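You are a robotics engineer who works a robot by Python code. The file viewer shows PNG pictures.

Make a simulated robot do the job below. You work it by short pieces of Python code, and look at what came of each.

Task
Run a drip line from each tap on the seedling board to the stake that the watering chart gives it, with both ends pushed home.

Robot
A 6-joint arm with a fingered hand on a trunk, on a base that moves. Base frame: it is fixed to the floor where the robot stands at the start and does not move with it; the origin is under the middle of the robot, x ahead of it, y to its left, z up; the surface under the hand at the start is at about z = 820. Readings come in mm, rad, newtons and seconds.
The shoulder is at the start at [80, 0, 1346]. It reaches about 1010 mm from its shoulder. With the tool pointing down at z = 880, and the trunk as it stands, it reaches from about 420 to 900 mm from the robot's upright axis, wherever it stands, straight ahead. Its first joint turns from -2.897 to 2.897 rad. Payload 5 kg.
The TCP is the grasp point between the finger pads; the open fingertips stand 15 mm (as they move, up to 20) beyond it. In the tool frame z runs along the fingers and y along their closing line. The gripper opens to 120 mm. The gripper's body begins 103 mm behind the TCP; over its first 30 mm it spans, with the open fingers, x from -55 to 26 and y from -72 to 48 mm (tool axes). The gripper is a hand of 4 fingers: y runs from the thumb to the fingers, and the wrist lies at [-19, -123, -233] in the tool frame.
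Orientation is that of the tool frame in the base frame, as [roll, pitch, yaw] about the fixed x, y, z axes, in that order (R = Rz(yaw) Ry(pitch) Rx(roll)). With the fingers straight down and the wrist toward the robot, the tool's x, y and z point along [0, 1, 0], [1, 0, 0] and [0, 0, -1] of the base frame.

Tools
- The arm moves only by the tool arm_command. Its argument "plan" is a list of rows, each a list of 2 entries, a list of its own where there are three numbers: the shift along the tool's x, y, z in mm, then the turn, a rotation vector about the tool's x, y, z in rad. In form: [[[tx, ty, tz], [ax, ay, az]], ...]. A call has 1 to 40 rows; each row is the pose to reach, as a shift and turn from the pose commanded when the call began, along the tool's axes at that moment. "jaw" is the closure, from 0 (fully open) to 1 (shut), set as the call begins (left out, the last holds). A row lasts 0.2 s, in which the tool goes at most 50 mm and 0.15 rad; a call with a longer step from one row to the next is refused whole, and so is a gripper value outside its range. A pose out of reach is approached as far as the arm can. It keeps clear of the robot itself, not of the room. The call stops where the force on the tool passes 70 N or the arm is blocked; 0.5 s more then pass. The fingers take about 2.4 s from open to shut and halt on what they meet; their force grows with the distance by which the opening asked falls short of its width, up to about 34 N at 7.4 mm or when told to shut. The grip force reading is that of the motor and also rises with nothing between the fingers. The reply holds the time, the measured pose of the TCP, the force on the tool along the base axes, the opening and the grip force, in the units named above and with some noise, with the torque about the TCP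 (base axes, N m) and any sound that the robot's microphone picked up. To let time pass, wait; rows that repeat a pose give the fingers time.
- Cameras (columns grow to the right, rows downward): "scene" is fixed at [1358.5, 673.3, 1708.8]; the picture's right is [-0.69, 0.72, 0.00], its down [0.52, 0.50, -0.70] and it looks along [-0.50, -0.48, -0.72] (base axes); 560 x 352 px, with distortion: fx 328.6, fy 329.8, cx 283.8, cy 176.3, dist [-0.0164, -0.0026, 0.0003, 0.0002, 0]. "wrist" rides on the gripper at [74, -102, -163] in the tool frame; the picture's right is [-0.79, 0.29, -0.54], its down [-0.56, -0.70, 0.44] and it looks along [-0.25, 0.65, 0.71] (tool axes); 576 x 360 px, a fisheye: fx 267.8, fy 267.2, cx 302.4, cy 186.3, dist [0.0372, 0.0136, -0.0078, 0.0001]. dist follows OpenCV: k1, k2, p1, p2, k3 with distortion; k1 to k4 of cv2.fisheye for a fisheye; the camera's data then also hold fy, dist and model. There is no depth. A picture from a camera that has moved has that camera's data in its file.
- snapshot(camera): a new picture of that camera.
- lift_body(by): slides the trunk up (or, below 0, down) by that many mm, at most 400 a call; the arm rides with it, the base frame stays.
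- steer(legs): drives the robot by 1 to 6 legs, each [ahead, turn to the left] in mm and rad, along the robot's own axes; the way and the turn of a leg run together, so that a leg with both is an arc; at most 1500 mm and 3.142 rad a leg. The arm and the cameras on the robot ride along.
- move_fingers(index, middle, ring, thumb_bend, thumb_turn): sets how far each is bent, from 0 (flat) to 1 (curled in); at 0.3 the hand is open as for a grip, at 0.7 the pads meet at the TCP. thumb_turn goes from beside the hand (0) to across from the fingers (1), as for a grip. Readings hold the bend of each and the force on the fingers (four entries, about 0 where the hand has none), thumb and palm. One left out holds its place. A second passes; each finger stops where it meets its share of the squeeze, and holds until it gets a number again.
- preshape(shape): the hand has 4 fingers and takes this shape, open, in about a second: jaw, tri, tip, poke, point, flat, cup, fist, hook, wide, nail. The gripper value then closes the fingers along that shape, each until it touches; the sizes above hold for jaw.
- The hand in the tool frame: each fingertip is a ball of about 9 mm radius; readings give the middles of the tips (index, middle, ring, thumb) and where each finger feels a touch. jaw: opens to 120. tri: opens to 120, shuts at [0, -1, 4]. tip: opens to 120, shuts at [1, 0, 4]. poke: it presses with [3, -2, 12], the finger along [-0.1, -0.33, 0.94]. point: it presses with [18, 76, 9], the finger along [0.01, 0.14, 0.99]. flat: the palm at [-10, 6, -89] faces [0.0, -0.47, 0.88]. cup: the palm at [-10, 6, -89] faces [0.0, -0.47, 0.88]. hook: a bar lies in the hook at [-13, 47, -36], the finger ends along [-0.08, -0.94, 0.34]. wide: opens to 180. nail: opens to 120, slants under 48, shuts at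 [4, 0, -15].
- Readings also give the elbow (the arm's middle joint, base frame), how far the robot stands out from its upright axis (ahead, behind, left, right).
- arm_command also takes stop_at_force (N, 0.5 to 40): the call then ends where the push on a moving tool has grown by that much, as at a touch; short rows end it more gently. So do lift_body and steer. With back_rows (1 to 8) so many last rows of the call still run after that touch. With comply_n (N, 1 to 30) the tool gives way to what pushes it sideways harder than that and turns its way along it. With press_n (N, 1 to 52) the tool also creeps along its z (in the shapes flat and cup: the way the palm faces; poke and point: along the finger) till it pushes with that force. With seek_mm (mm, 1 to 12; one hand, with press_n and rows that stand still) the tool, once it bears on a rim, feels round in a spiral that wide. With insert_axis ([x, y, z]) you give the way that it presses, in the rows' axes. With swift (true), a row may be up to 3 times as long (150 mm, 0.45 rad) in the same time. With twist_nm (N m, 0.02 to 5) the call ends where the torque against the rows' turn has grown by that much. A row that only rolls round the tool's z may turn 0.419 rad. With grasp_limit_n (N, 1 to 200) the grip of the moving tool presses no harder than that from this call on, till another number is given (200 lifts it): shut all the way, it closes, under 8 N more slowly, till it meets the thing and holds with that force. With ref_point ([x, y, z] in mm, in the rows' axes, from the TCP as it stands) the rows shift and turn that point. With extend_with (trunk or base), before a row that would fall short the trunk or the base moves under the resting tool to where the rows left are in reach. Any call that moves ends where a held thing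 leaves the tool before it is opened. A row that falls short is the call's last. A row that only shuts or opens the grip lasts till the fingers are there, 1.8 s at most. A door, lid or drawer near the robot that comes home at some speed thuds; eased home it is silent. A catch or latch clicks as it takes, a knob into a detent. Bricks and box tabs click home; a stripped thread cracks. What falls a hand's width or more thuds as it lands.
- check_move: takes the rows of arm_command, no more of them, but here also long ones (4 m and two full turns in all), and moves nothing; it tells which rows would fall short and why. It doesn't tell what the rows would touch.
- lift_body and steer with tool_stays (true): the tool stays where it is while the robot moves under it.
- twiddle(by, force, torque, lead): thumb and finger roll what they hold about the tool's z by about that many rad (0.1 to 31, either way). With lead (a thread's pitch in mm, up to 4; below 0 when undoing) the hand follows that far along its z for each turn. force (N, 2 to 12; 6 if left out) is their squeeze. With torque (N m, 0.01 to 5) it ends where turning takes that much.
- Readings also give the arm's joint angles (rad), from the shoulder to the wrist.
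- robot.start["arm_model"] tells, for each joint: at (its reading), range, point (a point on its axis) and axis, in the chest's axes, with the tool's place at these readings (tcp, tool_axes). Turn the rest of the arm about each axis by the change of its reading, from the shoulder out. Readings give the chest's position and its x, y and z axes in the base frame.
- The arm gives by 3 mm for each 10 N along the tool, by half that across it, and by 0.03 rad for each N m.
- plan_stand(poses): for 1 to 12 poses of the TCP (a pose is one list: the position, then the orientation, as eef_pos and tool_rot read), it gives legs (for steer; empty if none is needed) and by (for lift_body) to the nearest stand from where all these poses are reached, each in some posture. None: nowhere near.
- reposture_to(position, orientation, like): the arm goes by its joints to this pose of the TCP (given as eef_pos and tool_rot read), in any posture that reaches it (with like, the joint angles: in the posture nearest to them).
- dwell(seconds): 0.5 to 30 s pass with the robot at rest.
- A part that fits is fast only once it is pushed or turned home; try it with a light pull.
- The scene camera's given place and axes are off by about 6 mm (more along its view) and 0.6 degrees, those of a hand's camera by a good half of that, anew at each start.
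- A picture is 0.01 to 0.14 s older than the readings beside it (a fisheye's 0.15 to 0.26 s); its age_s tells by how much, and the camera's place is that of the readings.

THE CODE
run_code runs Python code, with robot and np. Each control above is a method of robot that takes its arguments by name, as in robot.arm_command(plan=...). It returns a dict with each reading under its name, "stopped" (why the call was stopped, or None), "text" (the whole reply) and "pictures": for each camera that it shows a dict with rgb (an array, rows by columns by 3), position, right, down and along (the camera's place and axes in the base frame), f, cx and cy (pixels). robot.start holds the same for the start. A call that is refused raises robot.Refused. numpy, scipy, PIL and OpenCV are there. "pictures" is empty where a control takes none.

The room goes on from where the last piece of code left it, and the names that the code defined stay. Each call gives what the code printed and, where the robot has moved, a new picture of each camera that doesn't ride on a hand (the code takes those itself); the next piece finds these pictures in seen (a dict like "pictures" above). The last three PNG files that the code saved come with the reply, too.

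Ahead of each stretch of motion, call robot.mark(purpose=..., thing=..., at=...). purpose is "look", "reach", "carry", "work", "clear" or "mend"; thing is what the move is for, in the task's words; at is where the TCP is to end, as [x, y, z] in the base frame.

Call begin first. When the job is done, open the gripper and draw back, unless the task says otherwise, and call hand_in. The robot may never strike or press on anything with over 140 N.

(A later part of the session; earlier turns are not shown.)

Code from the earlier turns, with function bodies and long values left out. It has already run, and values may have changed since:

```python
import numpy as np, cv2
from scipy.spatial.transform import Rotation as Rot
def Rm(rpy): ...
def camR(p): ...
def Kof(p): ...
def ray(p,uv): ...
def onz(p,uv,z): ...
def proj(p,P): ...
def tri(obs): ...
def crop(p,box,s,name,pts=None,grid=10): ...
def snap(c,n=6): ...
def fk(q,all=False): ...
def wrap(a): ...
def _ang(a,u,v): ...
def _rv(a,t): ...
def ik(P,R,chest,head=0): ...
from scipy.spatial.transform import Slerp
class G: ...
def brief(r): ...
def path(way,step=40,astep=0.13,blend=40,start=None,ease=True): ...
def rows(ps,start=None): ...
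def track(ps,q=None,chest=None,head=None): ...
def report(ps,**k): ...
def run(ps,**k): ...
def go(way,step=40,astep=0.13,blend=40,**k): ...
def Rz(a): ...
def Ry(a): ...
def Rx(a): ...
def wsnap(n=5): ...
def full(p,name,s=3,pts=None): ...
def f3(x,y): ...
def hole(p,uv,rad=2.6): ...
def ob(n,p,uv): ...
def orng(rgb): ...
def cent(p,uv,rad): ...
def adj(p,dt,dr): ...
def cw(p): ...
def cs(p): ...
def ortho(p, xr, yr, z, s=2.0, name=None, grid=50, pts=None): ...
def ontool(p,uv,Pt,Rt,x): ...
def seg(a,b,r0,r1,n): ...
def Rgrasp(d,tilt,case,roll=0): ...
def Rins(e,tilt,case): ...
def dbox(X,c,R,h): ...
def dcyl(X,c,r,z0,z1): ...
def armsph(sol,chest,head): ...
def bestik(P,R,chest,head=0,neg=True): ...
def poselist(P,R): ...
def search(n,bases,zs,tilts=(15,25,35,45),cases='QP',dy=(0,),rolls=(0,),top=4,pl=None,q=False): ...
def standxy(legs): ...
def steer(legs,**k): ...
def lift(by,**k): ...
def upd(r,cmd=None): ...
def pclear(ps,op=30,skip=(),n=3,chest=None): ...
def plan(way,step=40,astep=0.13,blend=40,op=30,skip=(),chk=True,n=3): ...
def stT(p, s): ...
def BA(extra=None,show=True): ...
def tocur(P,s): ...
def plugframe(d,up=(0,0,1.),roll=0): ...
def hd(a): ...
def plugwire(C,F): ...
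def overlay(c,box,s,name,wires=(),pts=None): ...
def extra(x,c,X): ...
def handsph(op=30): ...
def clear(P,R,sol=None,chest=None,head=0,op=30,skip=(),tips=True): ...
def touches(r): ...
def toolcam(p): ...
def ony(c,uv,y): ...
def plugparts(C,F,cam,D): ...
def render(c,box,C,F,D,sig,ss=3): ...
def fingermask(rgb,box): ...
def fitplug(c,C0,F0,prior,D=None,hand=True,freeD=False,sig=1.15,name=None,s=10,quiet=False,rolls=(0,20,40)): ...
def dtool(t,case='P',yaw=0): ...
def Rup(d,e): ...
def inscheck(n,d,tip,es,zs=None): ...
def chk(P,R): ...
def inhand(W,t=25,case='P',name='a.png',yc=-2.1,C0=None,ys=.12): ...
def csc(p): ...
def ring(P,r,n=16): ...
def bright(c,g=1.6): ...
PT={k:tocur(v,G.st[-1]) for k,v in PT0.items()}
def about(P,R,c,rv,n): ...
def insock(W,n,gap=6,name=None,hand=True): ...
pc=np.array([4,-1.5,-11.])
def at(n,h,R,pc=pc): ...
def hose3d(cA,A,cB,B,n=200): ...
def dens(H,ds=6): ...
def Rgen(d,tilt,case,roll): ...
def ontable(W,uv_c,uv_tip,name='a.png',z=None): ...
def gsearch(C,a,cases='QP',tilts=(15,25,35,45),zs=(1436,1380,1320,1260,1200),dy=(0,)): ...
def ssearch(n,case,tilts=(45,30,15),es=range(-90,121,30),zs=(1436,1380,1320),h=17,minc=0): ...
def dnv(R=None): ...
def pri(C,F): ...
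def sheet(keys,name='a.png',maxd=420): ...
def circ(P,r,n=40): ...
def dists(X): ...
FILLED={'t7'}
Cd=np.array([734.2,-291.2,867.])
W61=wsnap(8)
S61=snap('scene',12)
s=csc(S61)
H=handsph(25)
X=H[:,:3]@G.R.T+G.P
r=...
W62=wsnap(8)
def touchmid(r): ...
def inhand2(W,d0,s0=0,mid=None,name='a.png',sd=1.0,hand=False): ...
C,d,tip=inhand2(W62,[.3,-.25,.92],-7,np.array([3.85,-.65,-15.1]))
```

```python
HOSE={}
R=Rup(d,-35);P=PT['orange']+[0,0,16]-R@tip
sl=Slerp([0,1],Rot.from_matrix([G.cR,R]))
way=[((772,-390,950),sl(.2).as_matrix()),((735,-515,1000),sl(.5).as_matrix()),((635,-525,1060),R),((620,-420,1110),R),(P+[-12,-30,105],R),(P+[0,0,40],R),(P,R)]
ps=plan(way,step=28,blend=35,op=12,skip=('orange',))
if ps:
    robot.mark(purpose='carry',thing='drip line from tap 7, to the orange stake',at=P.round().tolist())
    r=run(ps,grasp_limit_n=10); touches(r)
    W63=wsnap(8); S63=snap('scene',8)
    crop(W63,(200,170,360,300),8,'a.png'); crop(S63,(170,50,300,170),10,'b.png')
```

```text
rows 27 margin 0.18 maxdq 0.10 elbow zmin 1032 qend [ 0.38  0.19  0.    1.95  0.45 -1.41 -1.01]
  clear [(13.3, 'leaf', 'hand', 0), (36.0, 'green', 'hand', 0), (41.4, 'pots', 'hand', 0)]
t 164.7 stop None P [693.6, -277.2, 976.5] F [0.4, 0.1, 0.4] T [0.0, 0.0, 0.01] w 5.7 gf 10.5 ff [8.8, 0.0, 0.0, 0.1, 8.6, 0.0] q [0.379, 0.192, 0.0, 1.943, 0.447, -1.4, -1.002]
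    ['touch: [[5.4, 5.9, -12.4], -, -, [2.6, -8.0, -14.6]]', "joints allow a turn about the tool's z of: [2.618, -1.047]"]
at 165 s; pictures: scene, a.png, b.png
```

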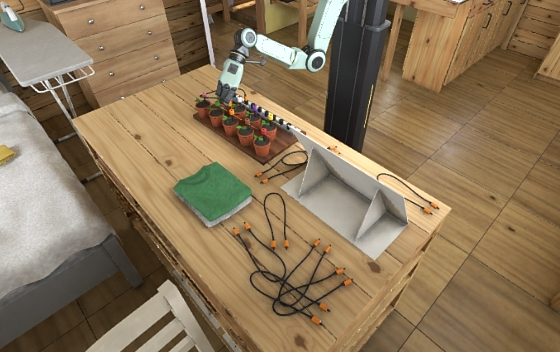

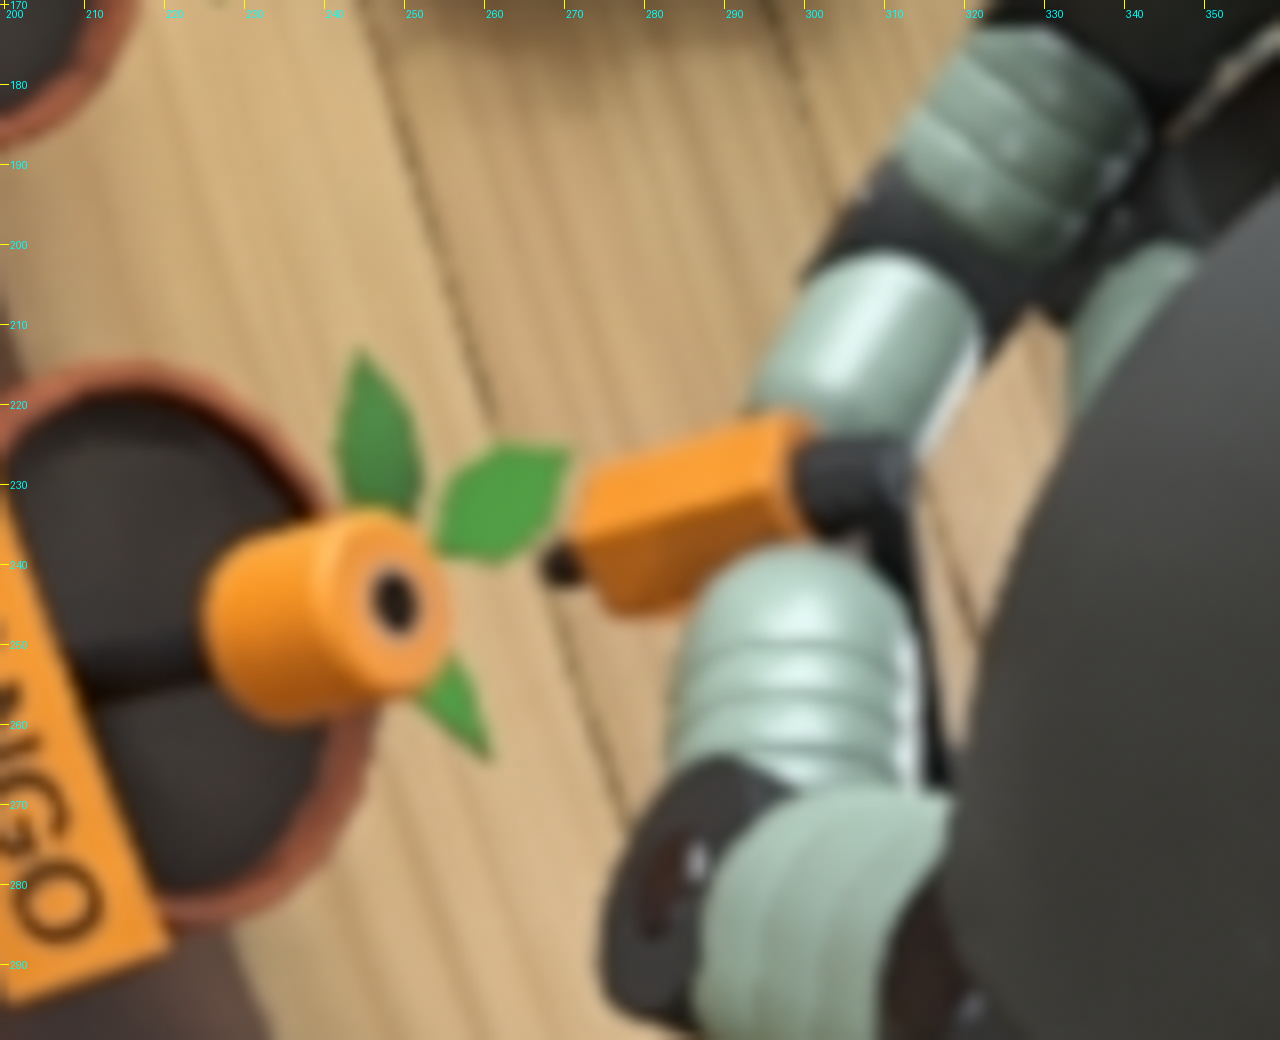

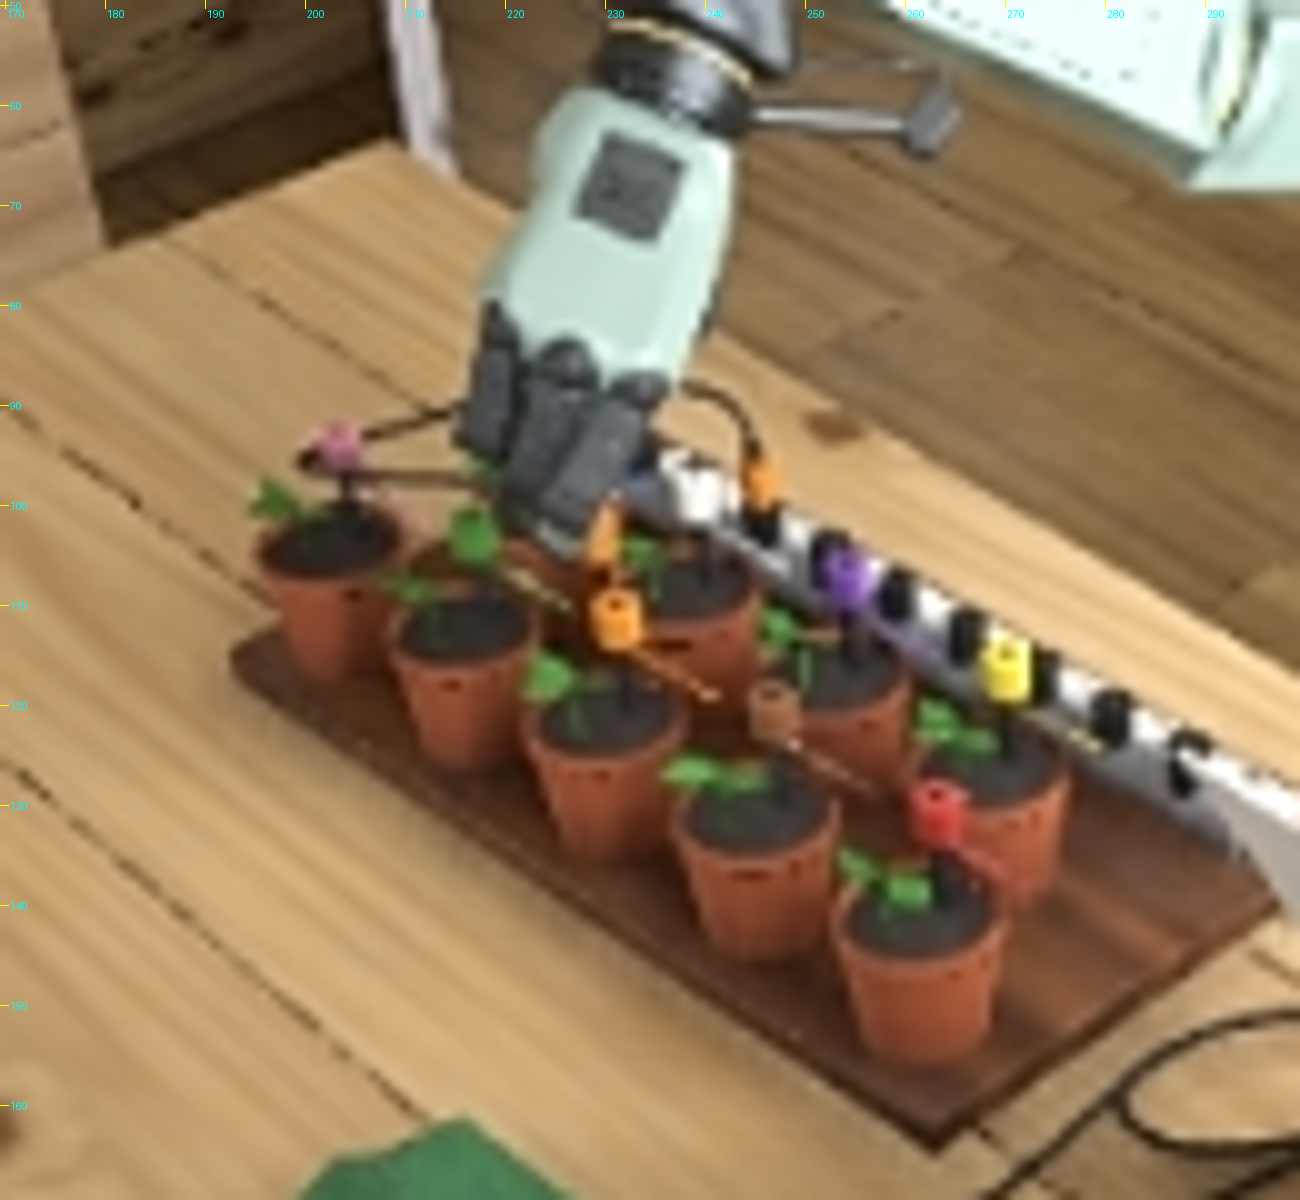

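```python
C,d,tip=inhand2(W63,d,-7,np.array([4,-1.,-13.5]))
def rel(W,n,tip,rad=3.5):
    c=cw(W);u=proj(c,PT[n]);h=hole(W,hole(W,u,rad+1.5),rad);Hh=onz(c,h,PT[n][2]);T=W['P']+W['R']@tip
    print('hole px',h.round(1),'pred',u.round(1),'hole',Hh,'tip',T,'tip-hole',T-Hh,'view',ray(c,h));return Hh,T
Hh,T=rel(W63,'orange',tip)
s=csc(S63); Cw=W63['P']+W63['R']@C; dw=W63['R']@d; print(dw)
overlay(s,(220,95,242,117),45,'b.png',[plugwire(Cw,plugframe(dw,up=(1,0,0))),circ(PT['orange'],10,20),circ(PT['orange'],2.7,12)])
full(W63,'c.png',2)
```

```text
cost 0.071 C [10.52 -1.64 -9.09] d [ 0.36 -0.15  0.92] tilt 68.4 yaw -8.6 tip [17.99 -4.69  9.75] pinch along -6.5 off [-4.14 -0.33  1.59]
hole px [248.9 244.8] pred [248.5 244. ] hole [ 680.06 -267.22  943.9 ] tip [ 683.69 -268.03  960.43] tip-hole [ 3.63 -0.81 16.52] view [ 0.72 -0.11 -0.69]
[-0.02 -0.   -1.  ]
at 165 s; pictures: a.png, b.png, c.png
```

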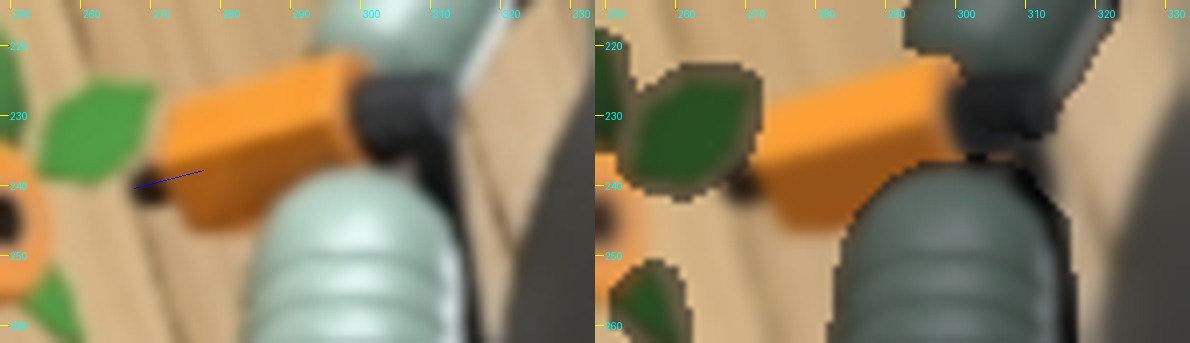

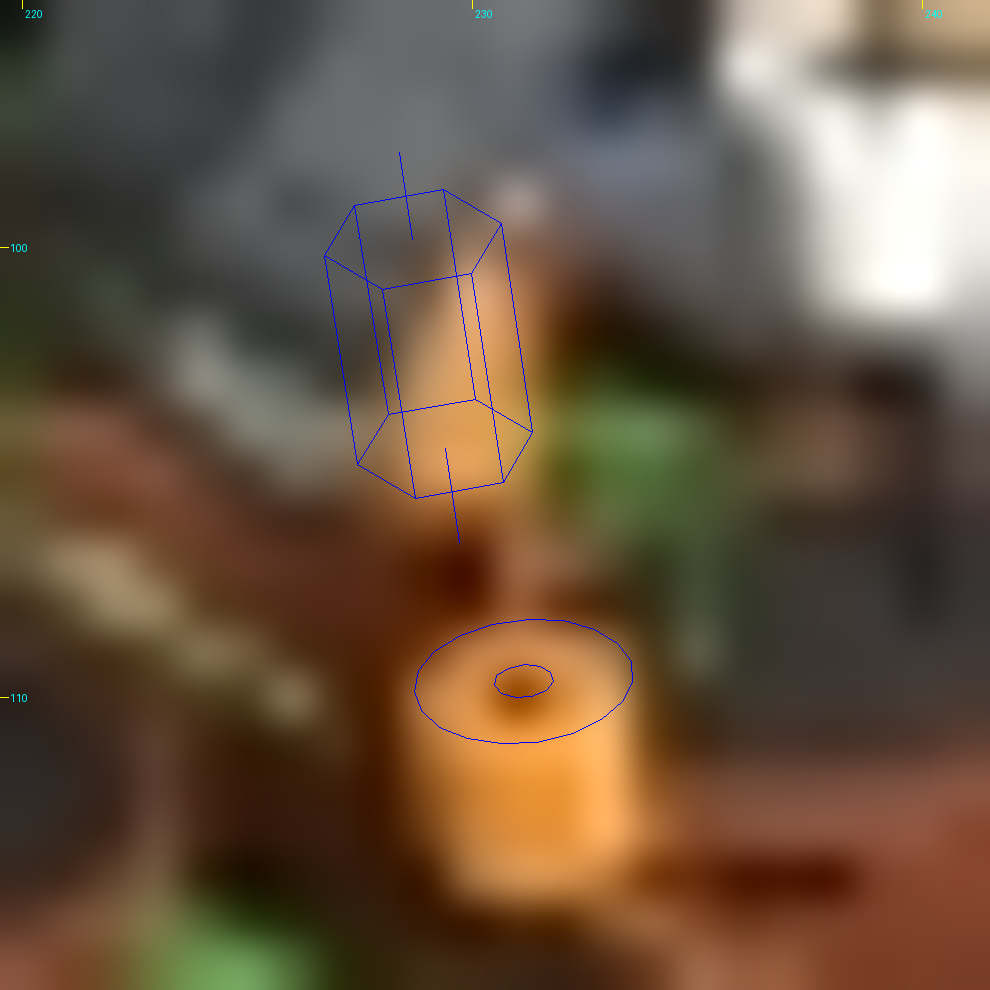

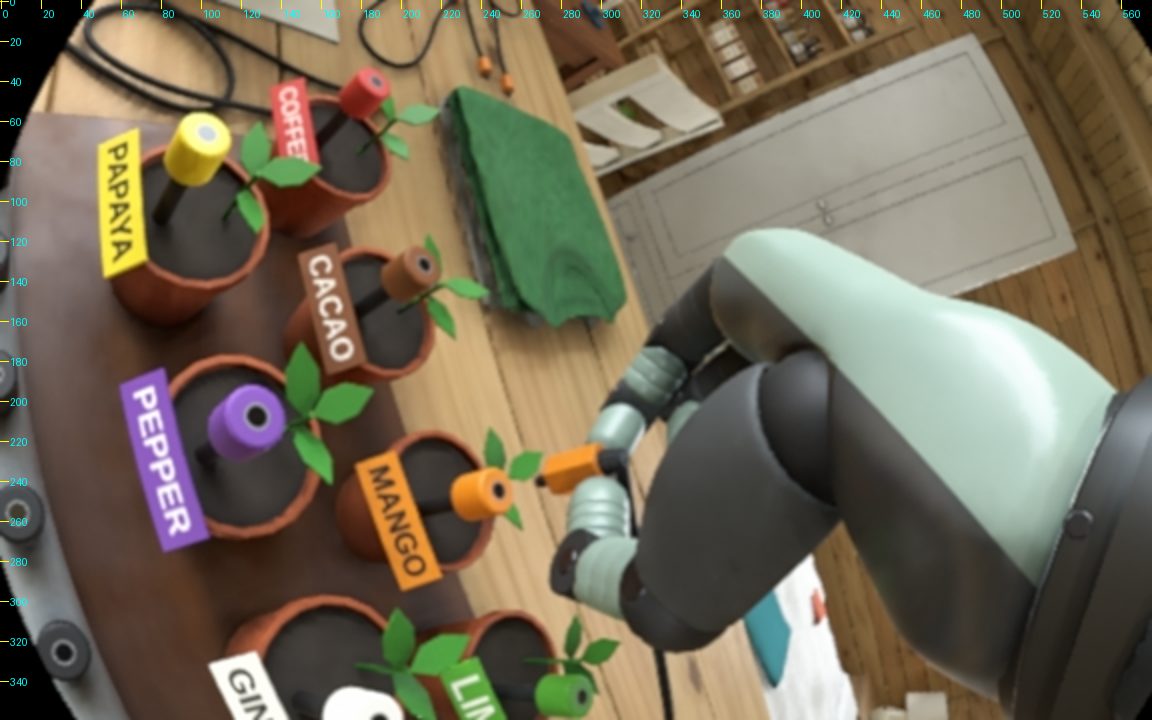

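```python
robot.mark(purpose='work',thing='push the plug into the orange stake',at=(G.P+[-3,.7,-20]).round().tolist())
P0=G.cP+[-3.0,.7,0];R=G.cR
r=run([(P0+[0,0,-z],R) for z in (4,9,12.5,13.5,13.5)])
W64=wsnap(6); Hh,T=rel(W64,'orange',tip,3)
crop(W64,(240,205,330,270),12,'a.png')
```

```text
t 165.7 stop None P [688.8, -275.1, 963.5] F [0.2, -0.1, -0.1] T [-0.01, 0.0, -0.02] w 5.7 gf 10.3 ff [8.8, 0.0, 0.0, 0.0, 8.7, 0.0] q [0.382, 0.169, 0.0, 1.93, 0.452, -1.368, -1.019]
    ['touch: [[5.6, 6.3, -11.6], -, -, [3.6, -8.4, -14.6]]', "joints allow a turn about the tool's z of: [2.793, -1.047]"]
hole px [266.7 240.6] pred [264.7 240.9] hole [ 682.21 -266.94  943.9 ] tip [ 678.89 -265.93  947.43] tip-hole [-3.32  1.01  3.52] view [ 0.76 -0.11 -0.64]
at 166 s; pictures: scene, a.png
```

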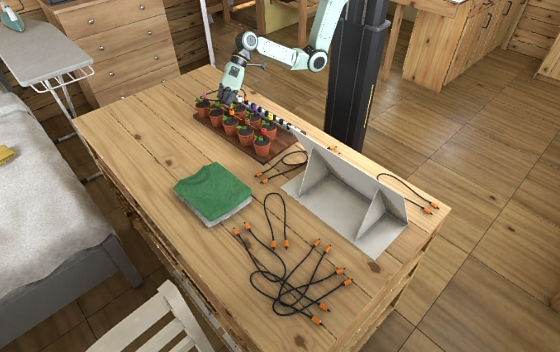

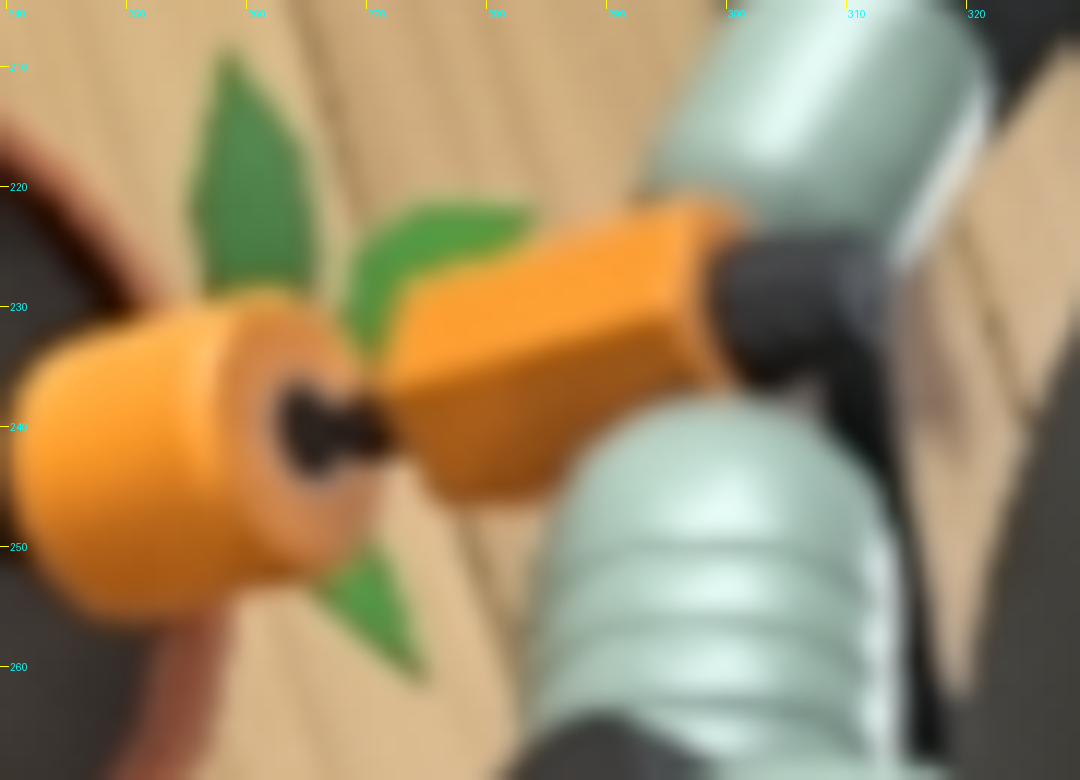

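```python
Ws=[globals()['W%d'%i] for i in range(20,65) if 'W%d'%i in globals() and 'P' in globals()['W%d'%i]]
CM=np.mean([w['R'].T@(w['position']-w['P']) for w in Ws],0); CR=Rot.from_matrix([w['R'].T@camR(w) for w in Ws]).mean().as_matrix()
print(CM,np.std([w['R'].T@(w['position']-w['P']) for w in Ws],0))
def wsnap(n=8):
    p=snap('wrist',n);R=camR(p)@CR.T;P=p['position']-R@CM
    p['P']=P;p['R']=R;p['cP']=G.cP.copy();p['cR']=G.cR.copy();p['r']=G.r;G.P,G.R=P.copy(),R.copy();return p
W64=wsnap(10); T=W64['P']+W64['R']@tip; print(W64['P'],T,PT['orange'])
P0=G.cP+np.r_[(np.array([680.2,-266.8])-T[:2]),0];R=G.cR
r=run([(P0+[0,0,-z],R) for z in (1.5,3,4.5,6,7.5,9,10.5,12)],stop_at_force=7); touches(r)
W65=wsnap(6); print(W65['P']+W65['R']@tip-PT['orange'])
crop(W65,(240,205,330,270),12,'a.png')
```

```text
[  73.37 -102.32 -163.46] [0.81 0.89 0.81]
[ 689.51 -275.26  963.72] [ 679.58 -266.12  947.65] [ 679.9  -266.45  943.9 ]
t 168.0 stop stopped in row 8: the force on the tool changed by as much as was asked; the commanded pose now lies on the row's line, as far along as the tool got P [689.9, -277.2, 955.5] F [-0.2, -0.6, 1.1] T [-0.01, 0.02, 0.01] w 5.7 gf 10.0 ff [9.5, 0.0, 0.0, 0.0, 8.8, 0.0] q [0.384, 0.164, 0.0, 1.915, 0.456, -1.351, -1.03]
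    ['touch: [[6.5, 4.8, -12.4], -, -, [3.9, -7.4, -13.6]]', "joints allow a turn about the tool's z of: [2.793, -1.222]", "stopped in row 8: the force on the tool changed by as much as was asked; the commanded pose now lies on the row's line, as far along as the tool got"]
[-0.81 -1.56 -3.22]
at 168 s; pictures: scene, a.png
```

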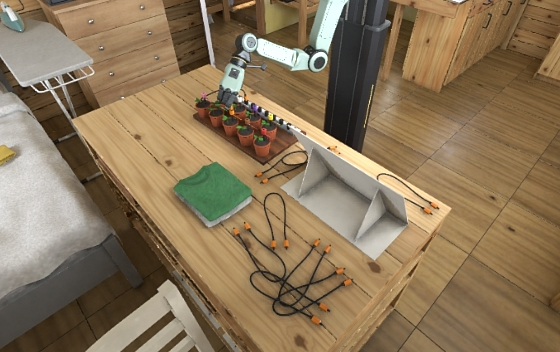

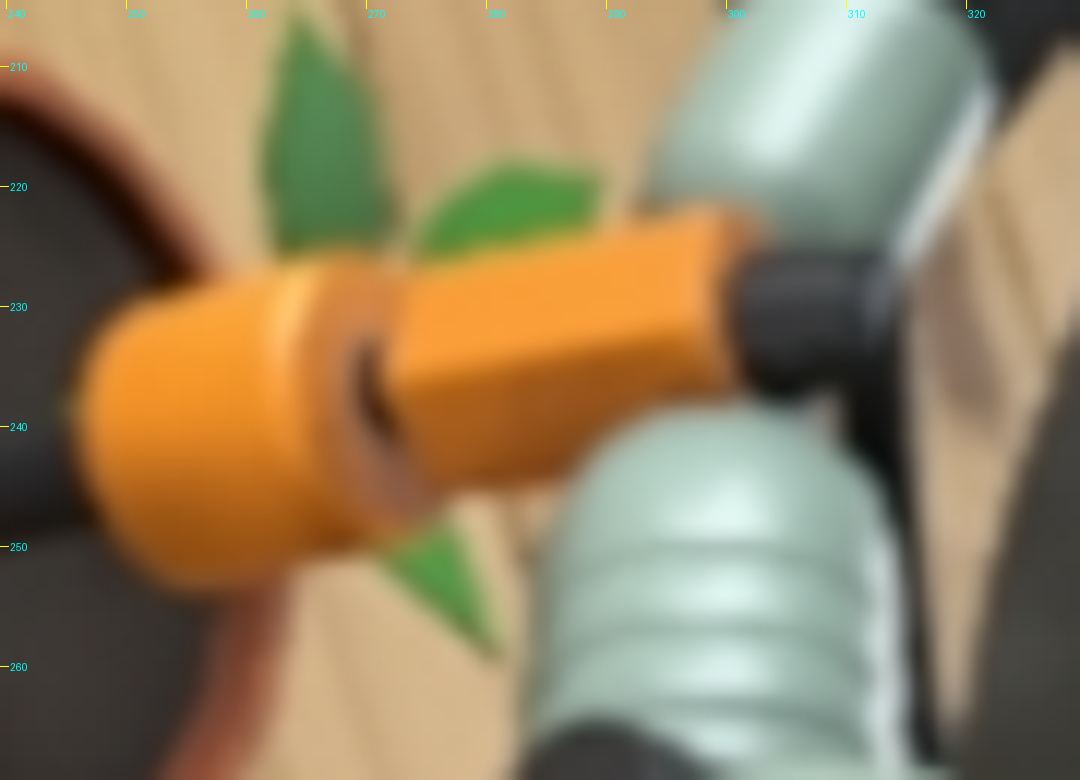

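```python
Rp=Rins(-35,68,'P');Pp,_=at('orange',34.5,Rp)
off=G.cP-G.P; print(off,Pp-G.P)
sl=Slerp([0,1],Rot.from_matrix([G.cR,Rp]))
r=run([(G.cP,G.cR)]*2+[(G.cP+(Pp-G.cP)*t,sl(t).as_matrix()) for t in (.3,.7,1,1)],jaw=1-19/120); touches(r)
W66=wsnap(6); print(W66['P']+W66['R']@pc-PT['orange'])
crop(W66,(240,195,340,280),10,'a.png')
```

```text
[ 0.89 -0.03 -1.26] [-1.84  7.46 12.94]
t 170.0 stop None P [685.6, -270.0, 968.8] F [1.0, -0.4, -0.4] T [-0.02, -0.02, -0.02] w 20.5 gf 0.0 ff [0.0, 0.0, 0.1, 0.0, 0.1, 0.0] q [0.396, 0.274, 0.0, 1.859, 0.548, -1.607, -1.307]
    ["joints allow a turn about the tool's z of: [2.967, -0.698]"]
[-1.12  1.66 34.45]
at 170 s; pictures: scene, a.png
```

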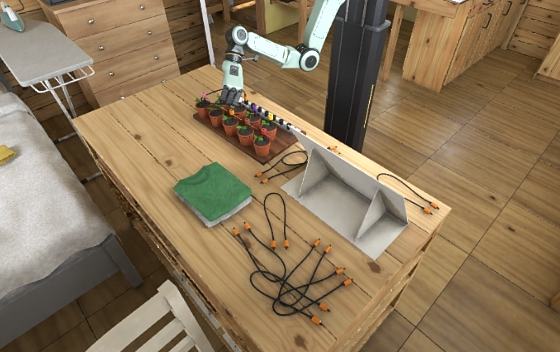

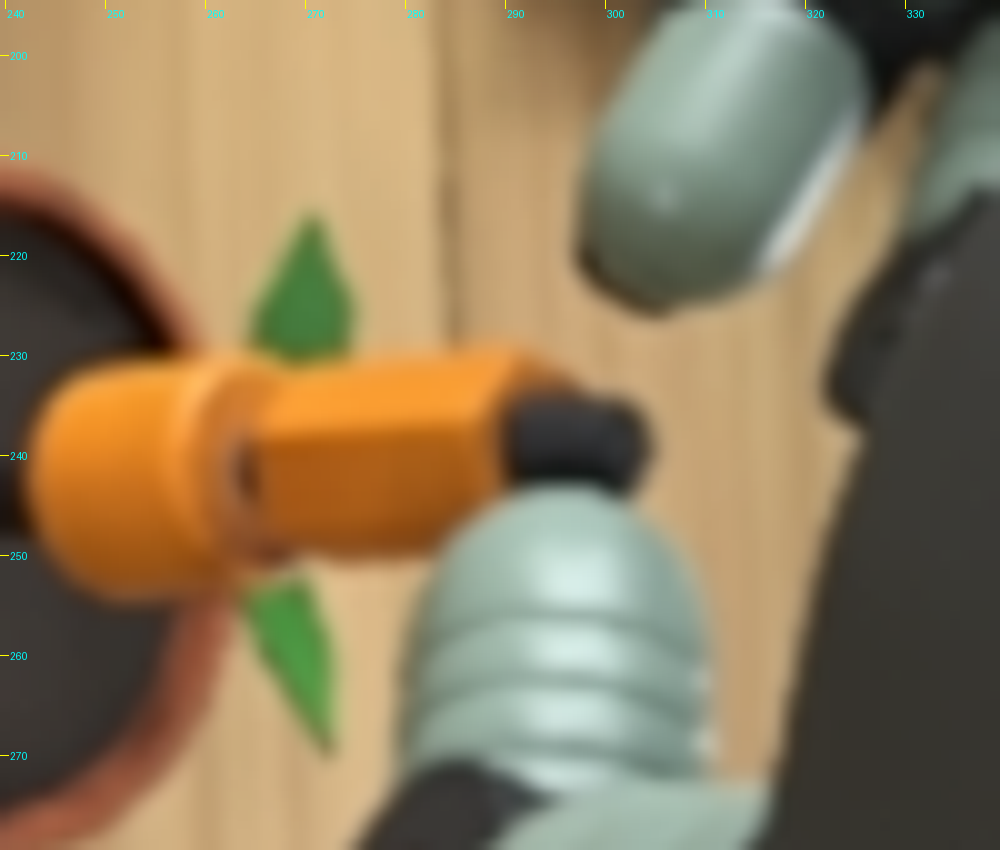

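```python
P=G.cP+[1,-1.5,0]
r=run([(P,G.cR)]*2,jaw=1,grasp_limit_n=30); touches(r); print(r['fingertips'])
r=run([(G.cP,G.cR)]*10,press_n=28,insert_axis=list(dnv())); touches(r)
W67=wsnap(6); print(W67['P']+W67['R']@pc-PT['orange'])
crop(W67,(240,195,340,280),10,'a.png')
```

```text
t 170.9 stop None P [687.4, -272.0, 969.4] F [0.1, 0.9, 1.4] T [0.02, 0.01, 0.02] w 6.2 gf 0.2 ff [1.9, 0.0, 0.0, 0.1, 1.0, 0.0] q [0.398, 0.278, 0.0, 1.854, 0.548, -1.606, -1.306]
    ['touch: [[9.4, 5.1, -6.0], -, -, [5.0, -6.5, -10.4]]', "joints allow a turn about the tool's z of: [2.967, -0.698]"]
[[5.1, 10.8, -13.8], [-11.3, -3.2, -55.8], [-33.2, -8.4, -66.3], [3.3, -14.2, -16.3]]
t 173.0 stop None P [686.8, -268.9, 962.4] F [-1.2, -1.2, 27.6] T [0.14, 0.15, 0.05] w 6.5 gf 29.6 ff [34.2, 0.0, 0.0, 0.0, 37.1, 0.0] q [0.398, 0.267, 0.0, 1.836, 0.553, -1.573, -1.323]
    ['mean force: [0.3, 0.01, 20.01]', 'touch: [[5.0, 5.0, -7.4], -, -, [6.2, -5.8, -9.5]]', "joints allow a turn about the tool's z of: [3.142, -0.873]", 'heard: snap']
[ 0.42 -1.67 26.02]
at 173 s; pictures: scene, a.png
```

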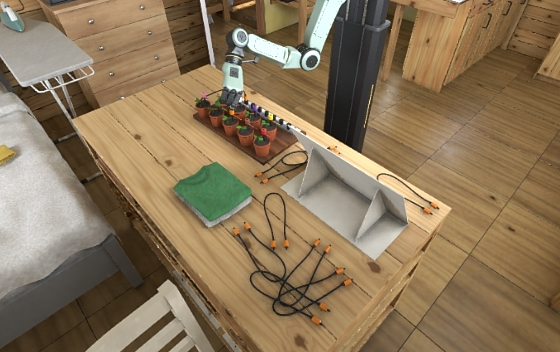

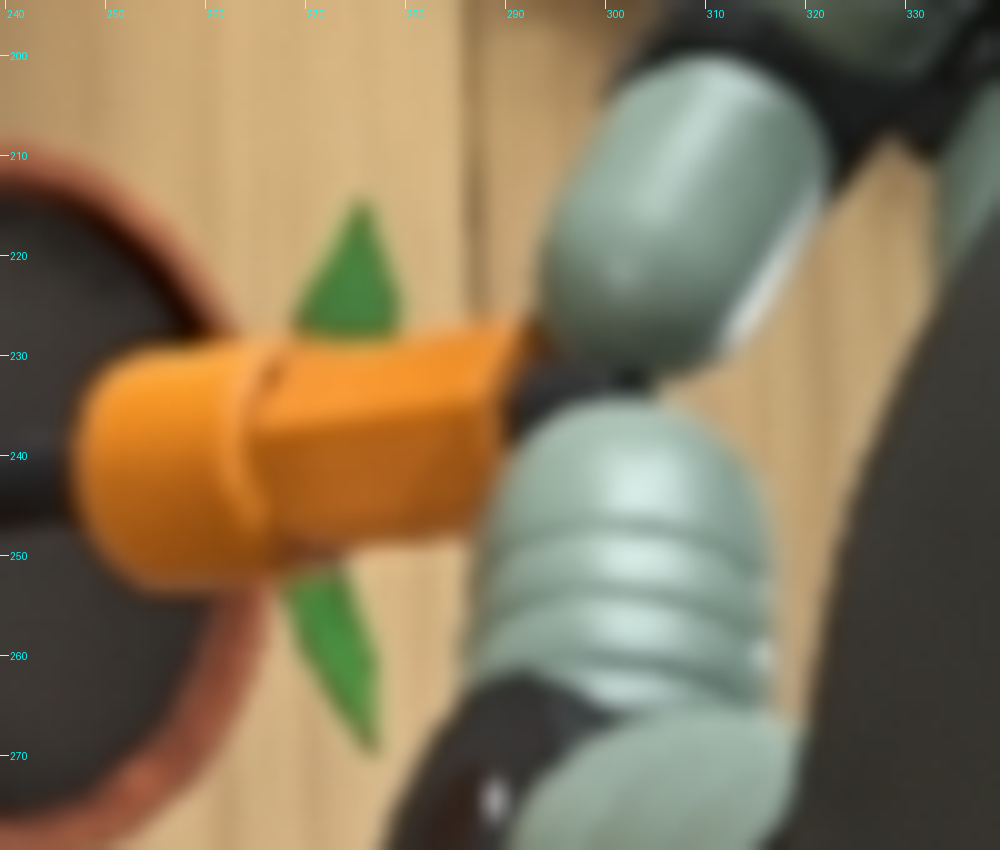

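```python
FILLED.add('orange')
P=G.cP.copy();R=G.cR
robot.mark(purpose='clear',thing='drip line from tap 7',at=(P+[0,20,130]).round().tolist())
r=run([(P+v,R) for v in ([0,0,6],[0,0,10],[0,0,13],[0,2,24],[0,6,48],[0,12,80],[0,17,112],[0,20,130])],jaw=1-26/120)
S68=snap('scene',12); W68=wsnap(8)
crop(S68,(175,60,295,165),10,'a.png')
ortho(csc(S68),(380,1180),(-560,640),823,1.3,'b.png',100); full(W68,'c.png',2)
```

```text
t 175.1 stop None P [690.7, -249.3, 1078.7] F [0.5, -0.9, 0.7] T [0.02, 0.01, 0.0] w 27.9 gf 0.1 ff [0.1, 0.0, 0.0, 0.0, 0.1, 0.0] q [0.349, 0.417, 0.0, 2.014, 0.545, -1.843, -1.117]
    ["joints allow a turn about the tool's z of: [2.618, -0.349]"]
at 175 s; pictures: scene, a.png, b.png, c.png
```

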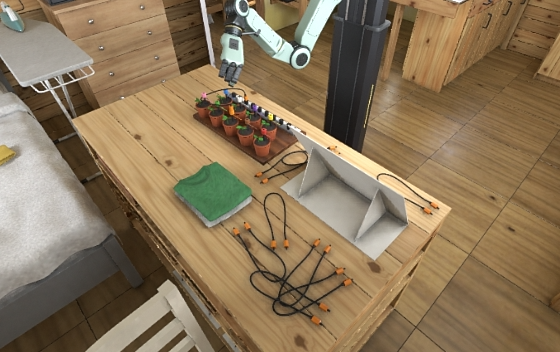

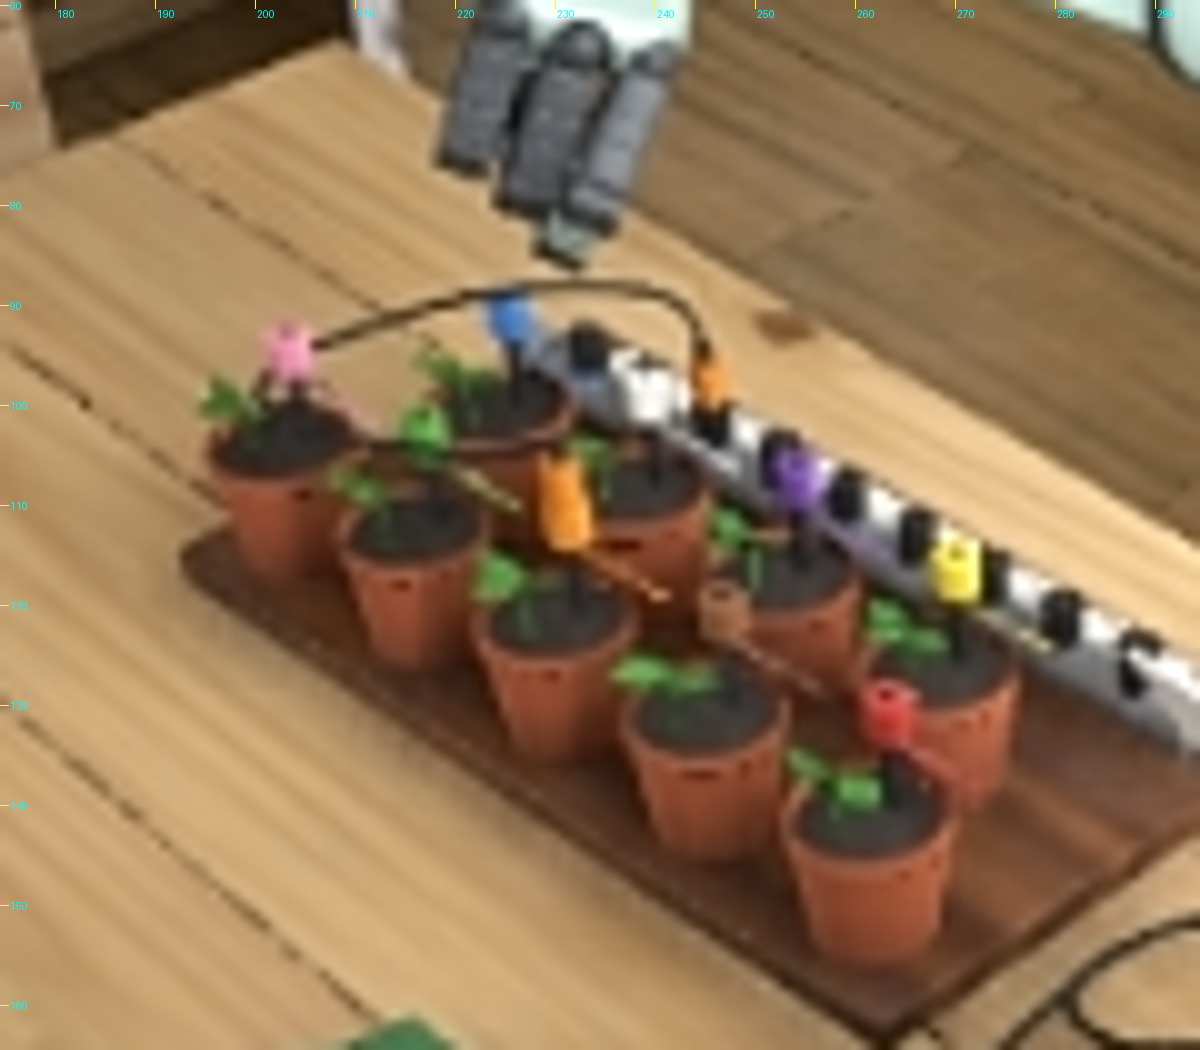

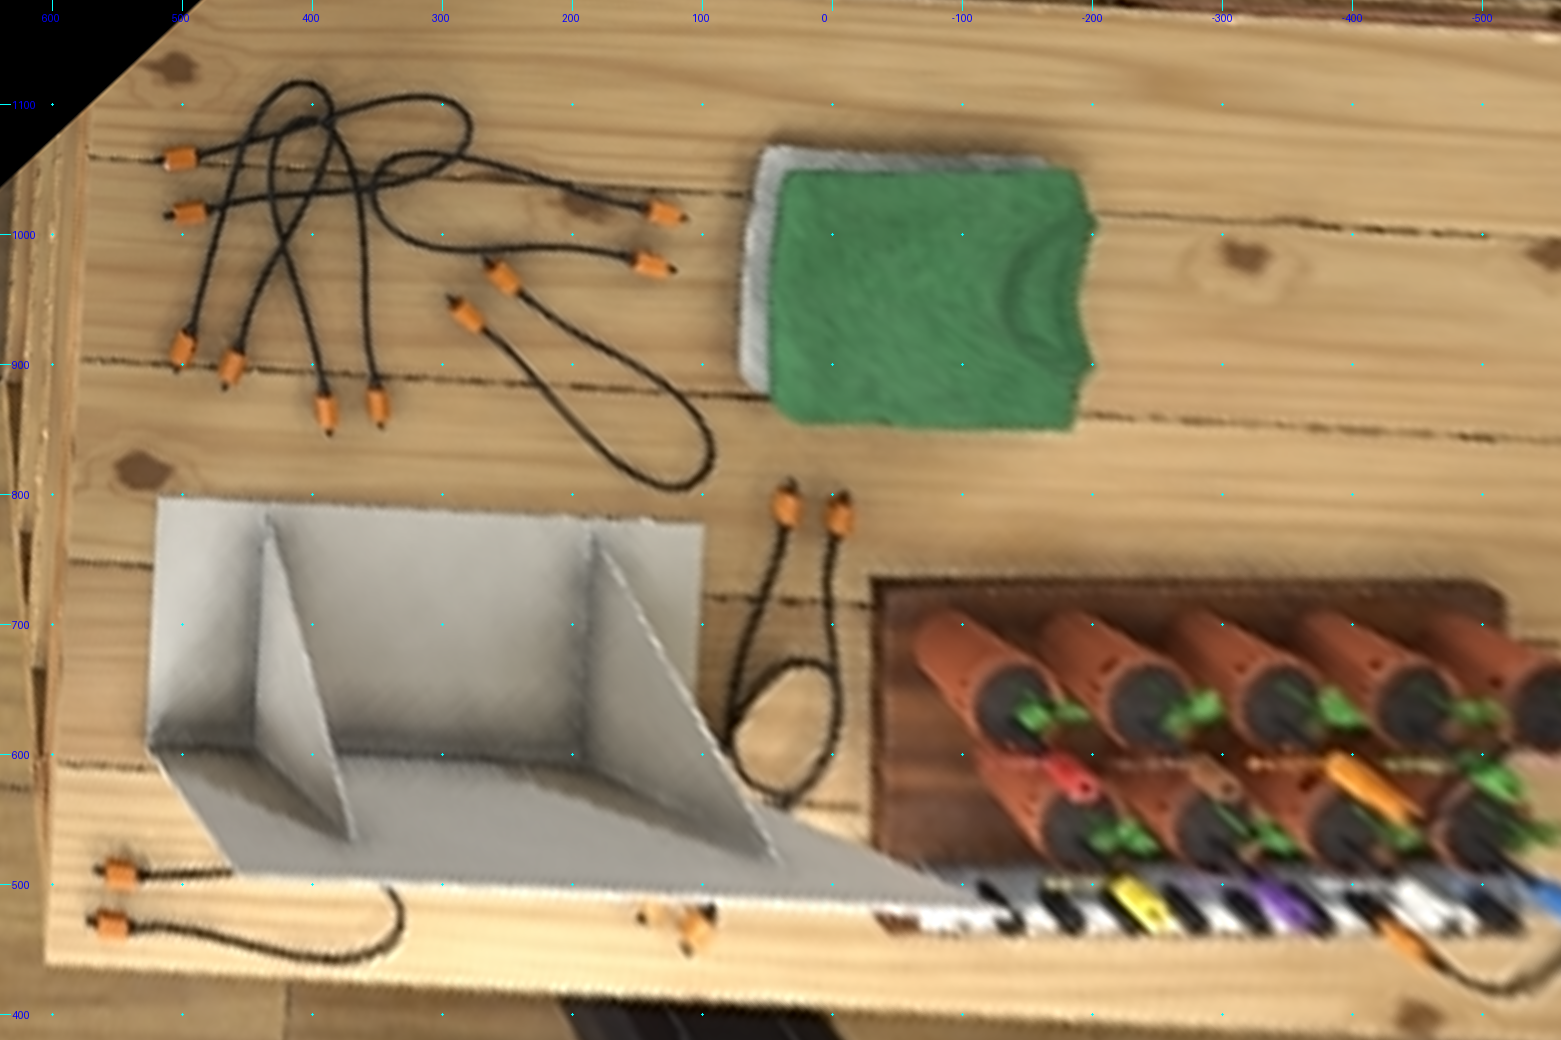

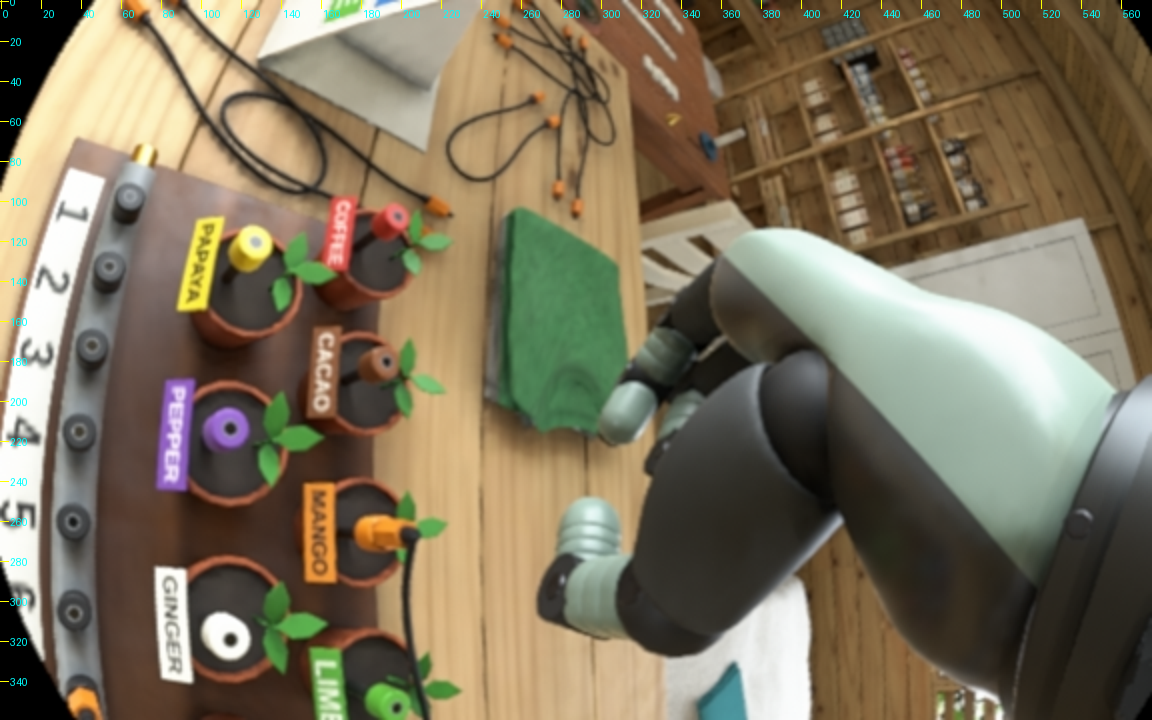

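```python
def table(n,filled,cases='PQ',ts=(0,10,20,30,40),es=range(-100,101,10),h=17,minc=3):
    global FILLED
    F0=FILLED;FILLED=set(filled)
    for case in cases:
        for t in ts:
            o=[]
            for e in es:
                R=Rins(e,t,case);P=PT[n]+[0,0,h]-R@np.array([4,-2,-10.])
                cl=clear(P,R,op=10,skip=(n,'leaf'),tips=False)[0]
                if cl[0]>=minc: o.append('%d:%d'%(e,cl[0]))
            if o: print(n,case,t,' '.join(o))
    FILLED=F0
table('t8',['t7','orange']);table('t9',['t7','t8','orange']);table('t6',['t7','orange']);table('t3',['t7','t6','t5','t4','orange','purple','brown'])
table('t1',['t2','t3','t4','red'])
```

```text
t8 P 10 10:4 20:10 30:10 40:11 50:8 60:3
t8 P 20 10:4 20:9 30:12 40:13 50:7
t8 P 30 -60:3 10:3 20:9 30:14 40:12 50:7
t8 P 40 -60:5 -50:5 20:8 30:14 40:11 50:6
t8 Q 10 10:4
t8 Q 20 -60:3 10:4 20:6
t8 Q 30 -60:4 10:3 20:10 30:6
t8 Q 40 -60:4 20:9 30:10 40:6
t9 P 10 10:4 20:10 30:13 40:13 50:13 60:13 70:13 80:13 90:10 100:4
t9 P 20 10:4 20:9 30:15 40:20 50:23 60:24 70:20 80:15 90:9 100:3
t9 P 30 10:3 20:9 30:14 40:19 50:23 60:24 70:19 80:14 90:8
t9 P 40 -60:3 -50:5 20:8 30:14 40:18 50:22 60:23 70:18 80:13 90:7
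t9 Q 0 10:3
t9 Q 10 10:4 20:3
t9 Q 20 10:4 20:9 30:4
t9 Q 30 10:3 20:10 30:12 40:9 50:8 60:8 70:8 80:8 90:7 100:3
t9 Q 40 20:9 30:15 40:17 50:16 60:16 70:17 80:14 90:8
t6 P 0 -50:4 -40:5 -30:5 -20:5 -10:3
t6 P 10 -60:3 -50:10 -40:9 -30:9 -20:9 -10:3
t6 P 20 -60:3 -50:10 -40:12 -30:11 -20:9
t6 P 30 -60:5 -50:9 -40:15 -30:13 -20:8
t6 P 40 -60:4 -50:9 -40:14 -30:13 -20:7 50:5
t6 Q 0 -20:3 -10:4
t6 Q 10 -50:8 -40:7 -30:6 -20:6 -10:4
t6 Q 20 -60:3 -50:9 -40:9 -30:8 -20:8 -10:3
t6 Q 30 -60:3 -50:9 -40:12 -30:10 -20:8 -10:3
t6 Q 40 -50:8 -40:14 -30:13 -20:8
t3 P 0 -50:4 -40:5 -30:5 -20:5 -10:3
t3 P 10 -50:10 -40:9 -30:9 -20:9 -10:3
t3 P 20 -50:10 -40:12 -30:11 -20:9
t3 P 30 -50:9 -40:14 -30:13 -20:8
t3 P 40 -50:8 -40:13 -30:13 -20:6 50:5
t3 Q 0 -30:3 -20:3 -10:4
t3 Q 10 -50:8 -40:7 -30:6 -20:6 -10:4
t3 Q 20 -50:8 -40:9 -30:8 -20:8 -10:3
t3 Q 30 -50:8 -40:12 -30:10 -20:8 -10:3
t3 Q 40 -50:7 -40:13 -30:13 -20:7
t1 P 0 -70:15 -60:21 -50:20 -40:20 -30:16 -20:10 -10:3
t1 P 10 -100:5 -90:11 -80:16 -70:21 -60:24 -50:24 -40:20 -30:16 -20:9 -10:3
t1 P 20 -100:4 -90:10 -80:16 -70:20 -60:24 -50:24 -40:20 -30:15 -20:9
t1 P 30 -100:4 -90:10 -80:15 -70:20 -60:23 -50:23 -40:19 -30:14 -20:8
t1 P 40 -100:3 -90:9 -80:14 -70:19 -60:23 -50:22 -40:18 -30:13 -20:6 50:5
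t1 Q 0 -50:4 -40:8 -30:10 -20:9 -10:4
t1 Q 10 -60:3 -50:8 -40:12 -30:15 -20:9 -10:4
t1 Q 20 -60:8 -50:13 -40:17 -30:15 -20:9 -10:3
t1 Q 30 -80:7 -70:10 -60:14 -50:19 -40:19 -30:14 -20:8 -10:3
t1 Q 40 -80:16 -70:18 -60:21 -50:23 -40:19 -30:13 -20:7
at 175 s; pictures: none, as the robot has not moved
```

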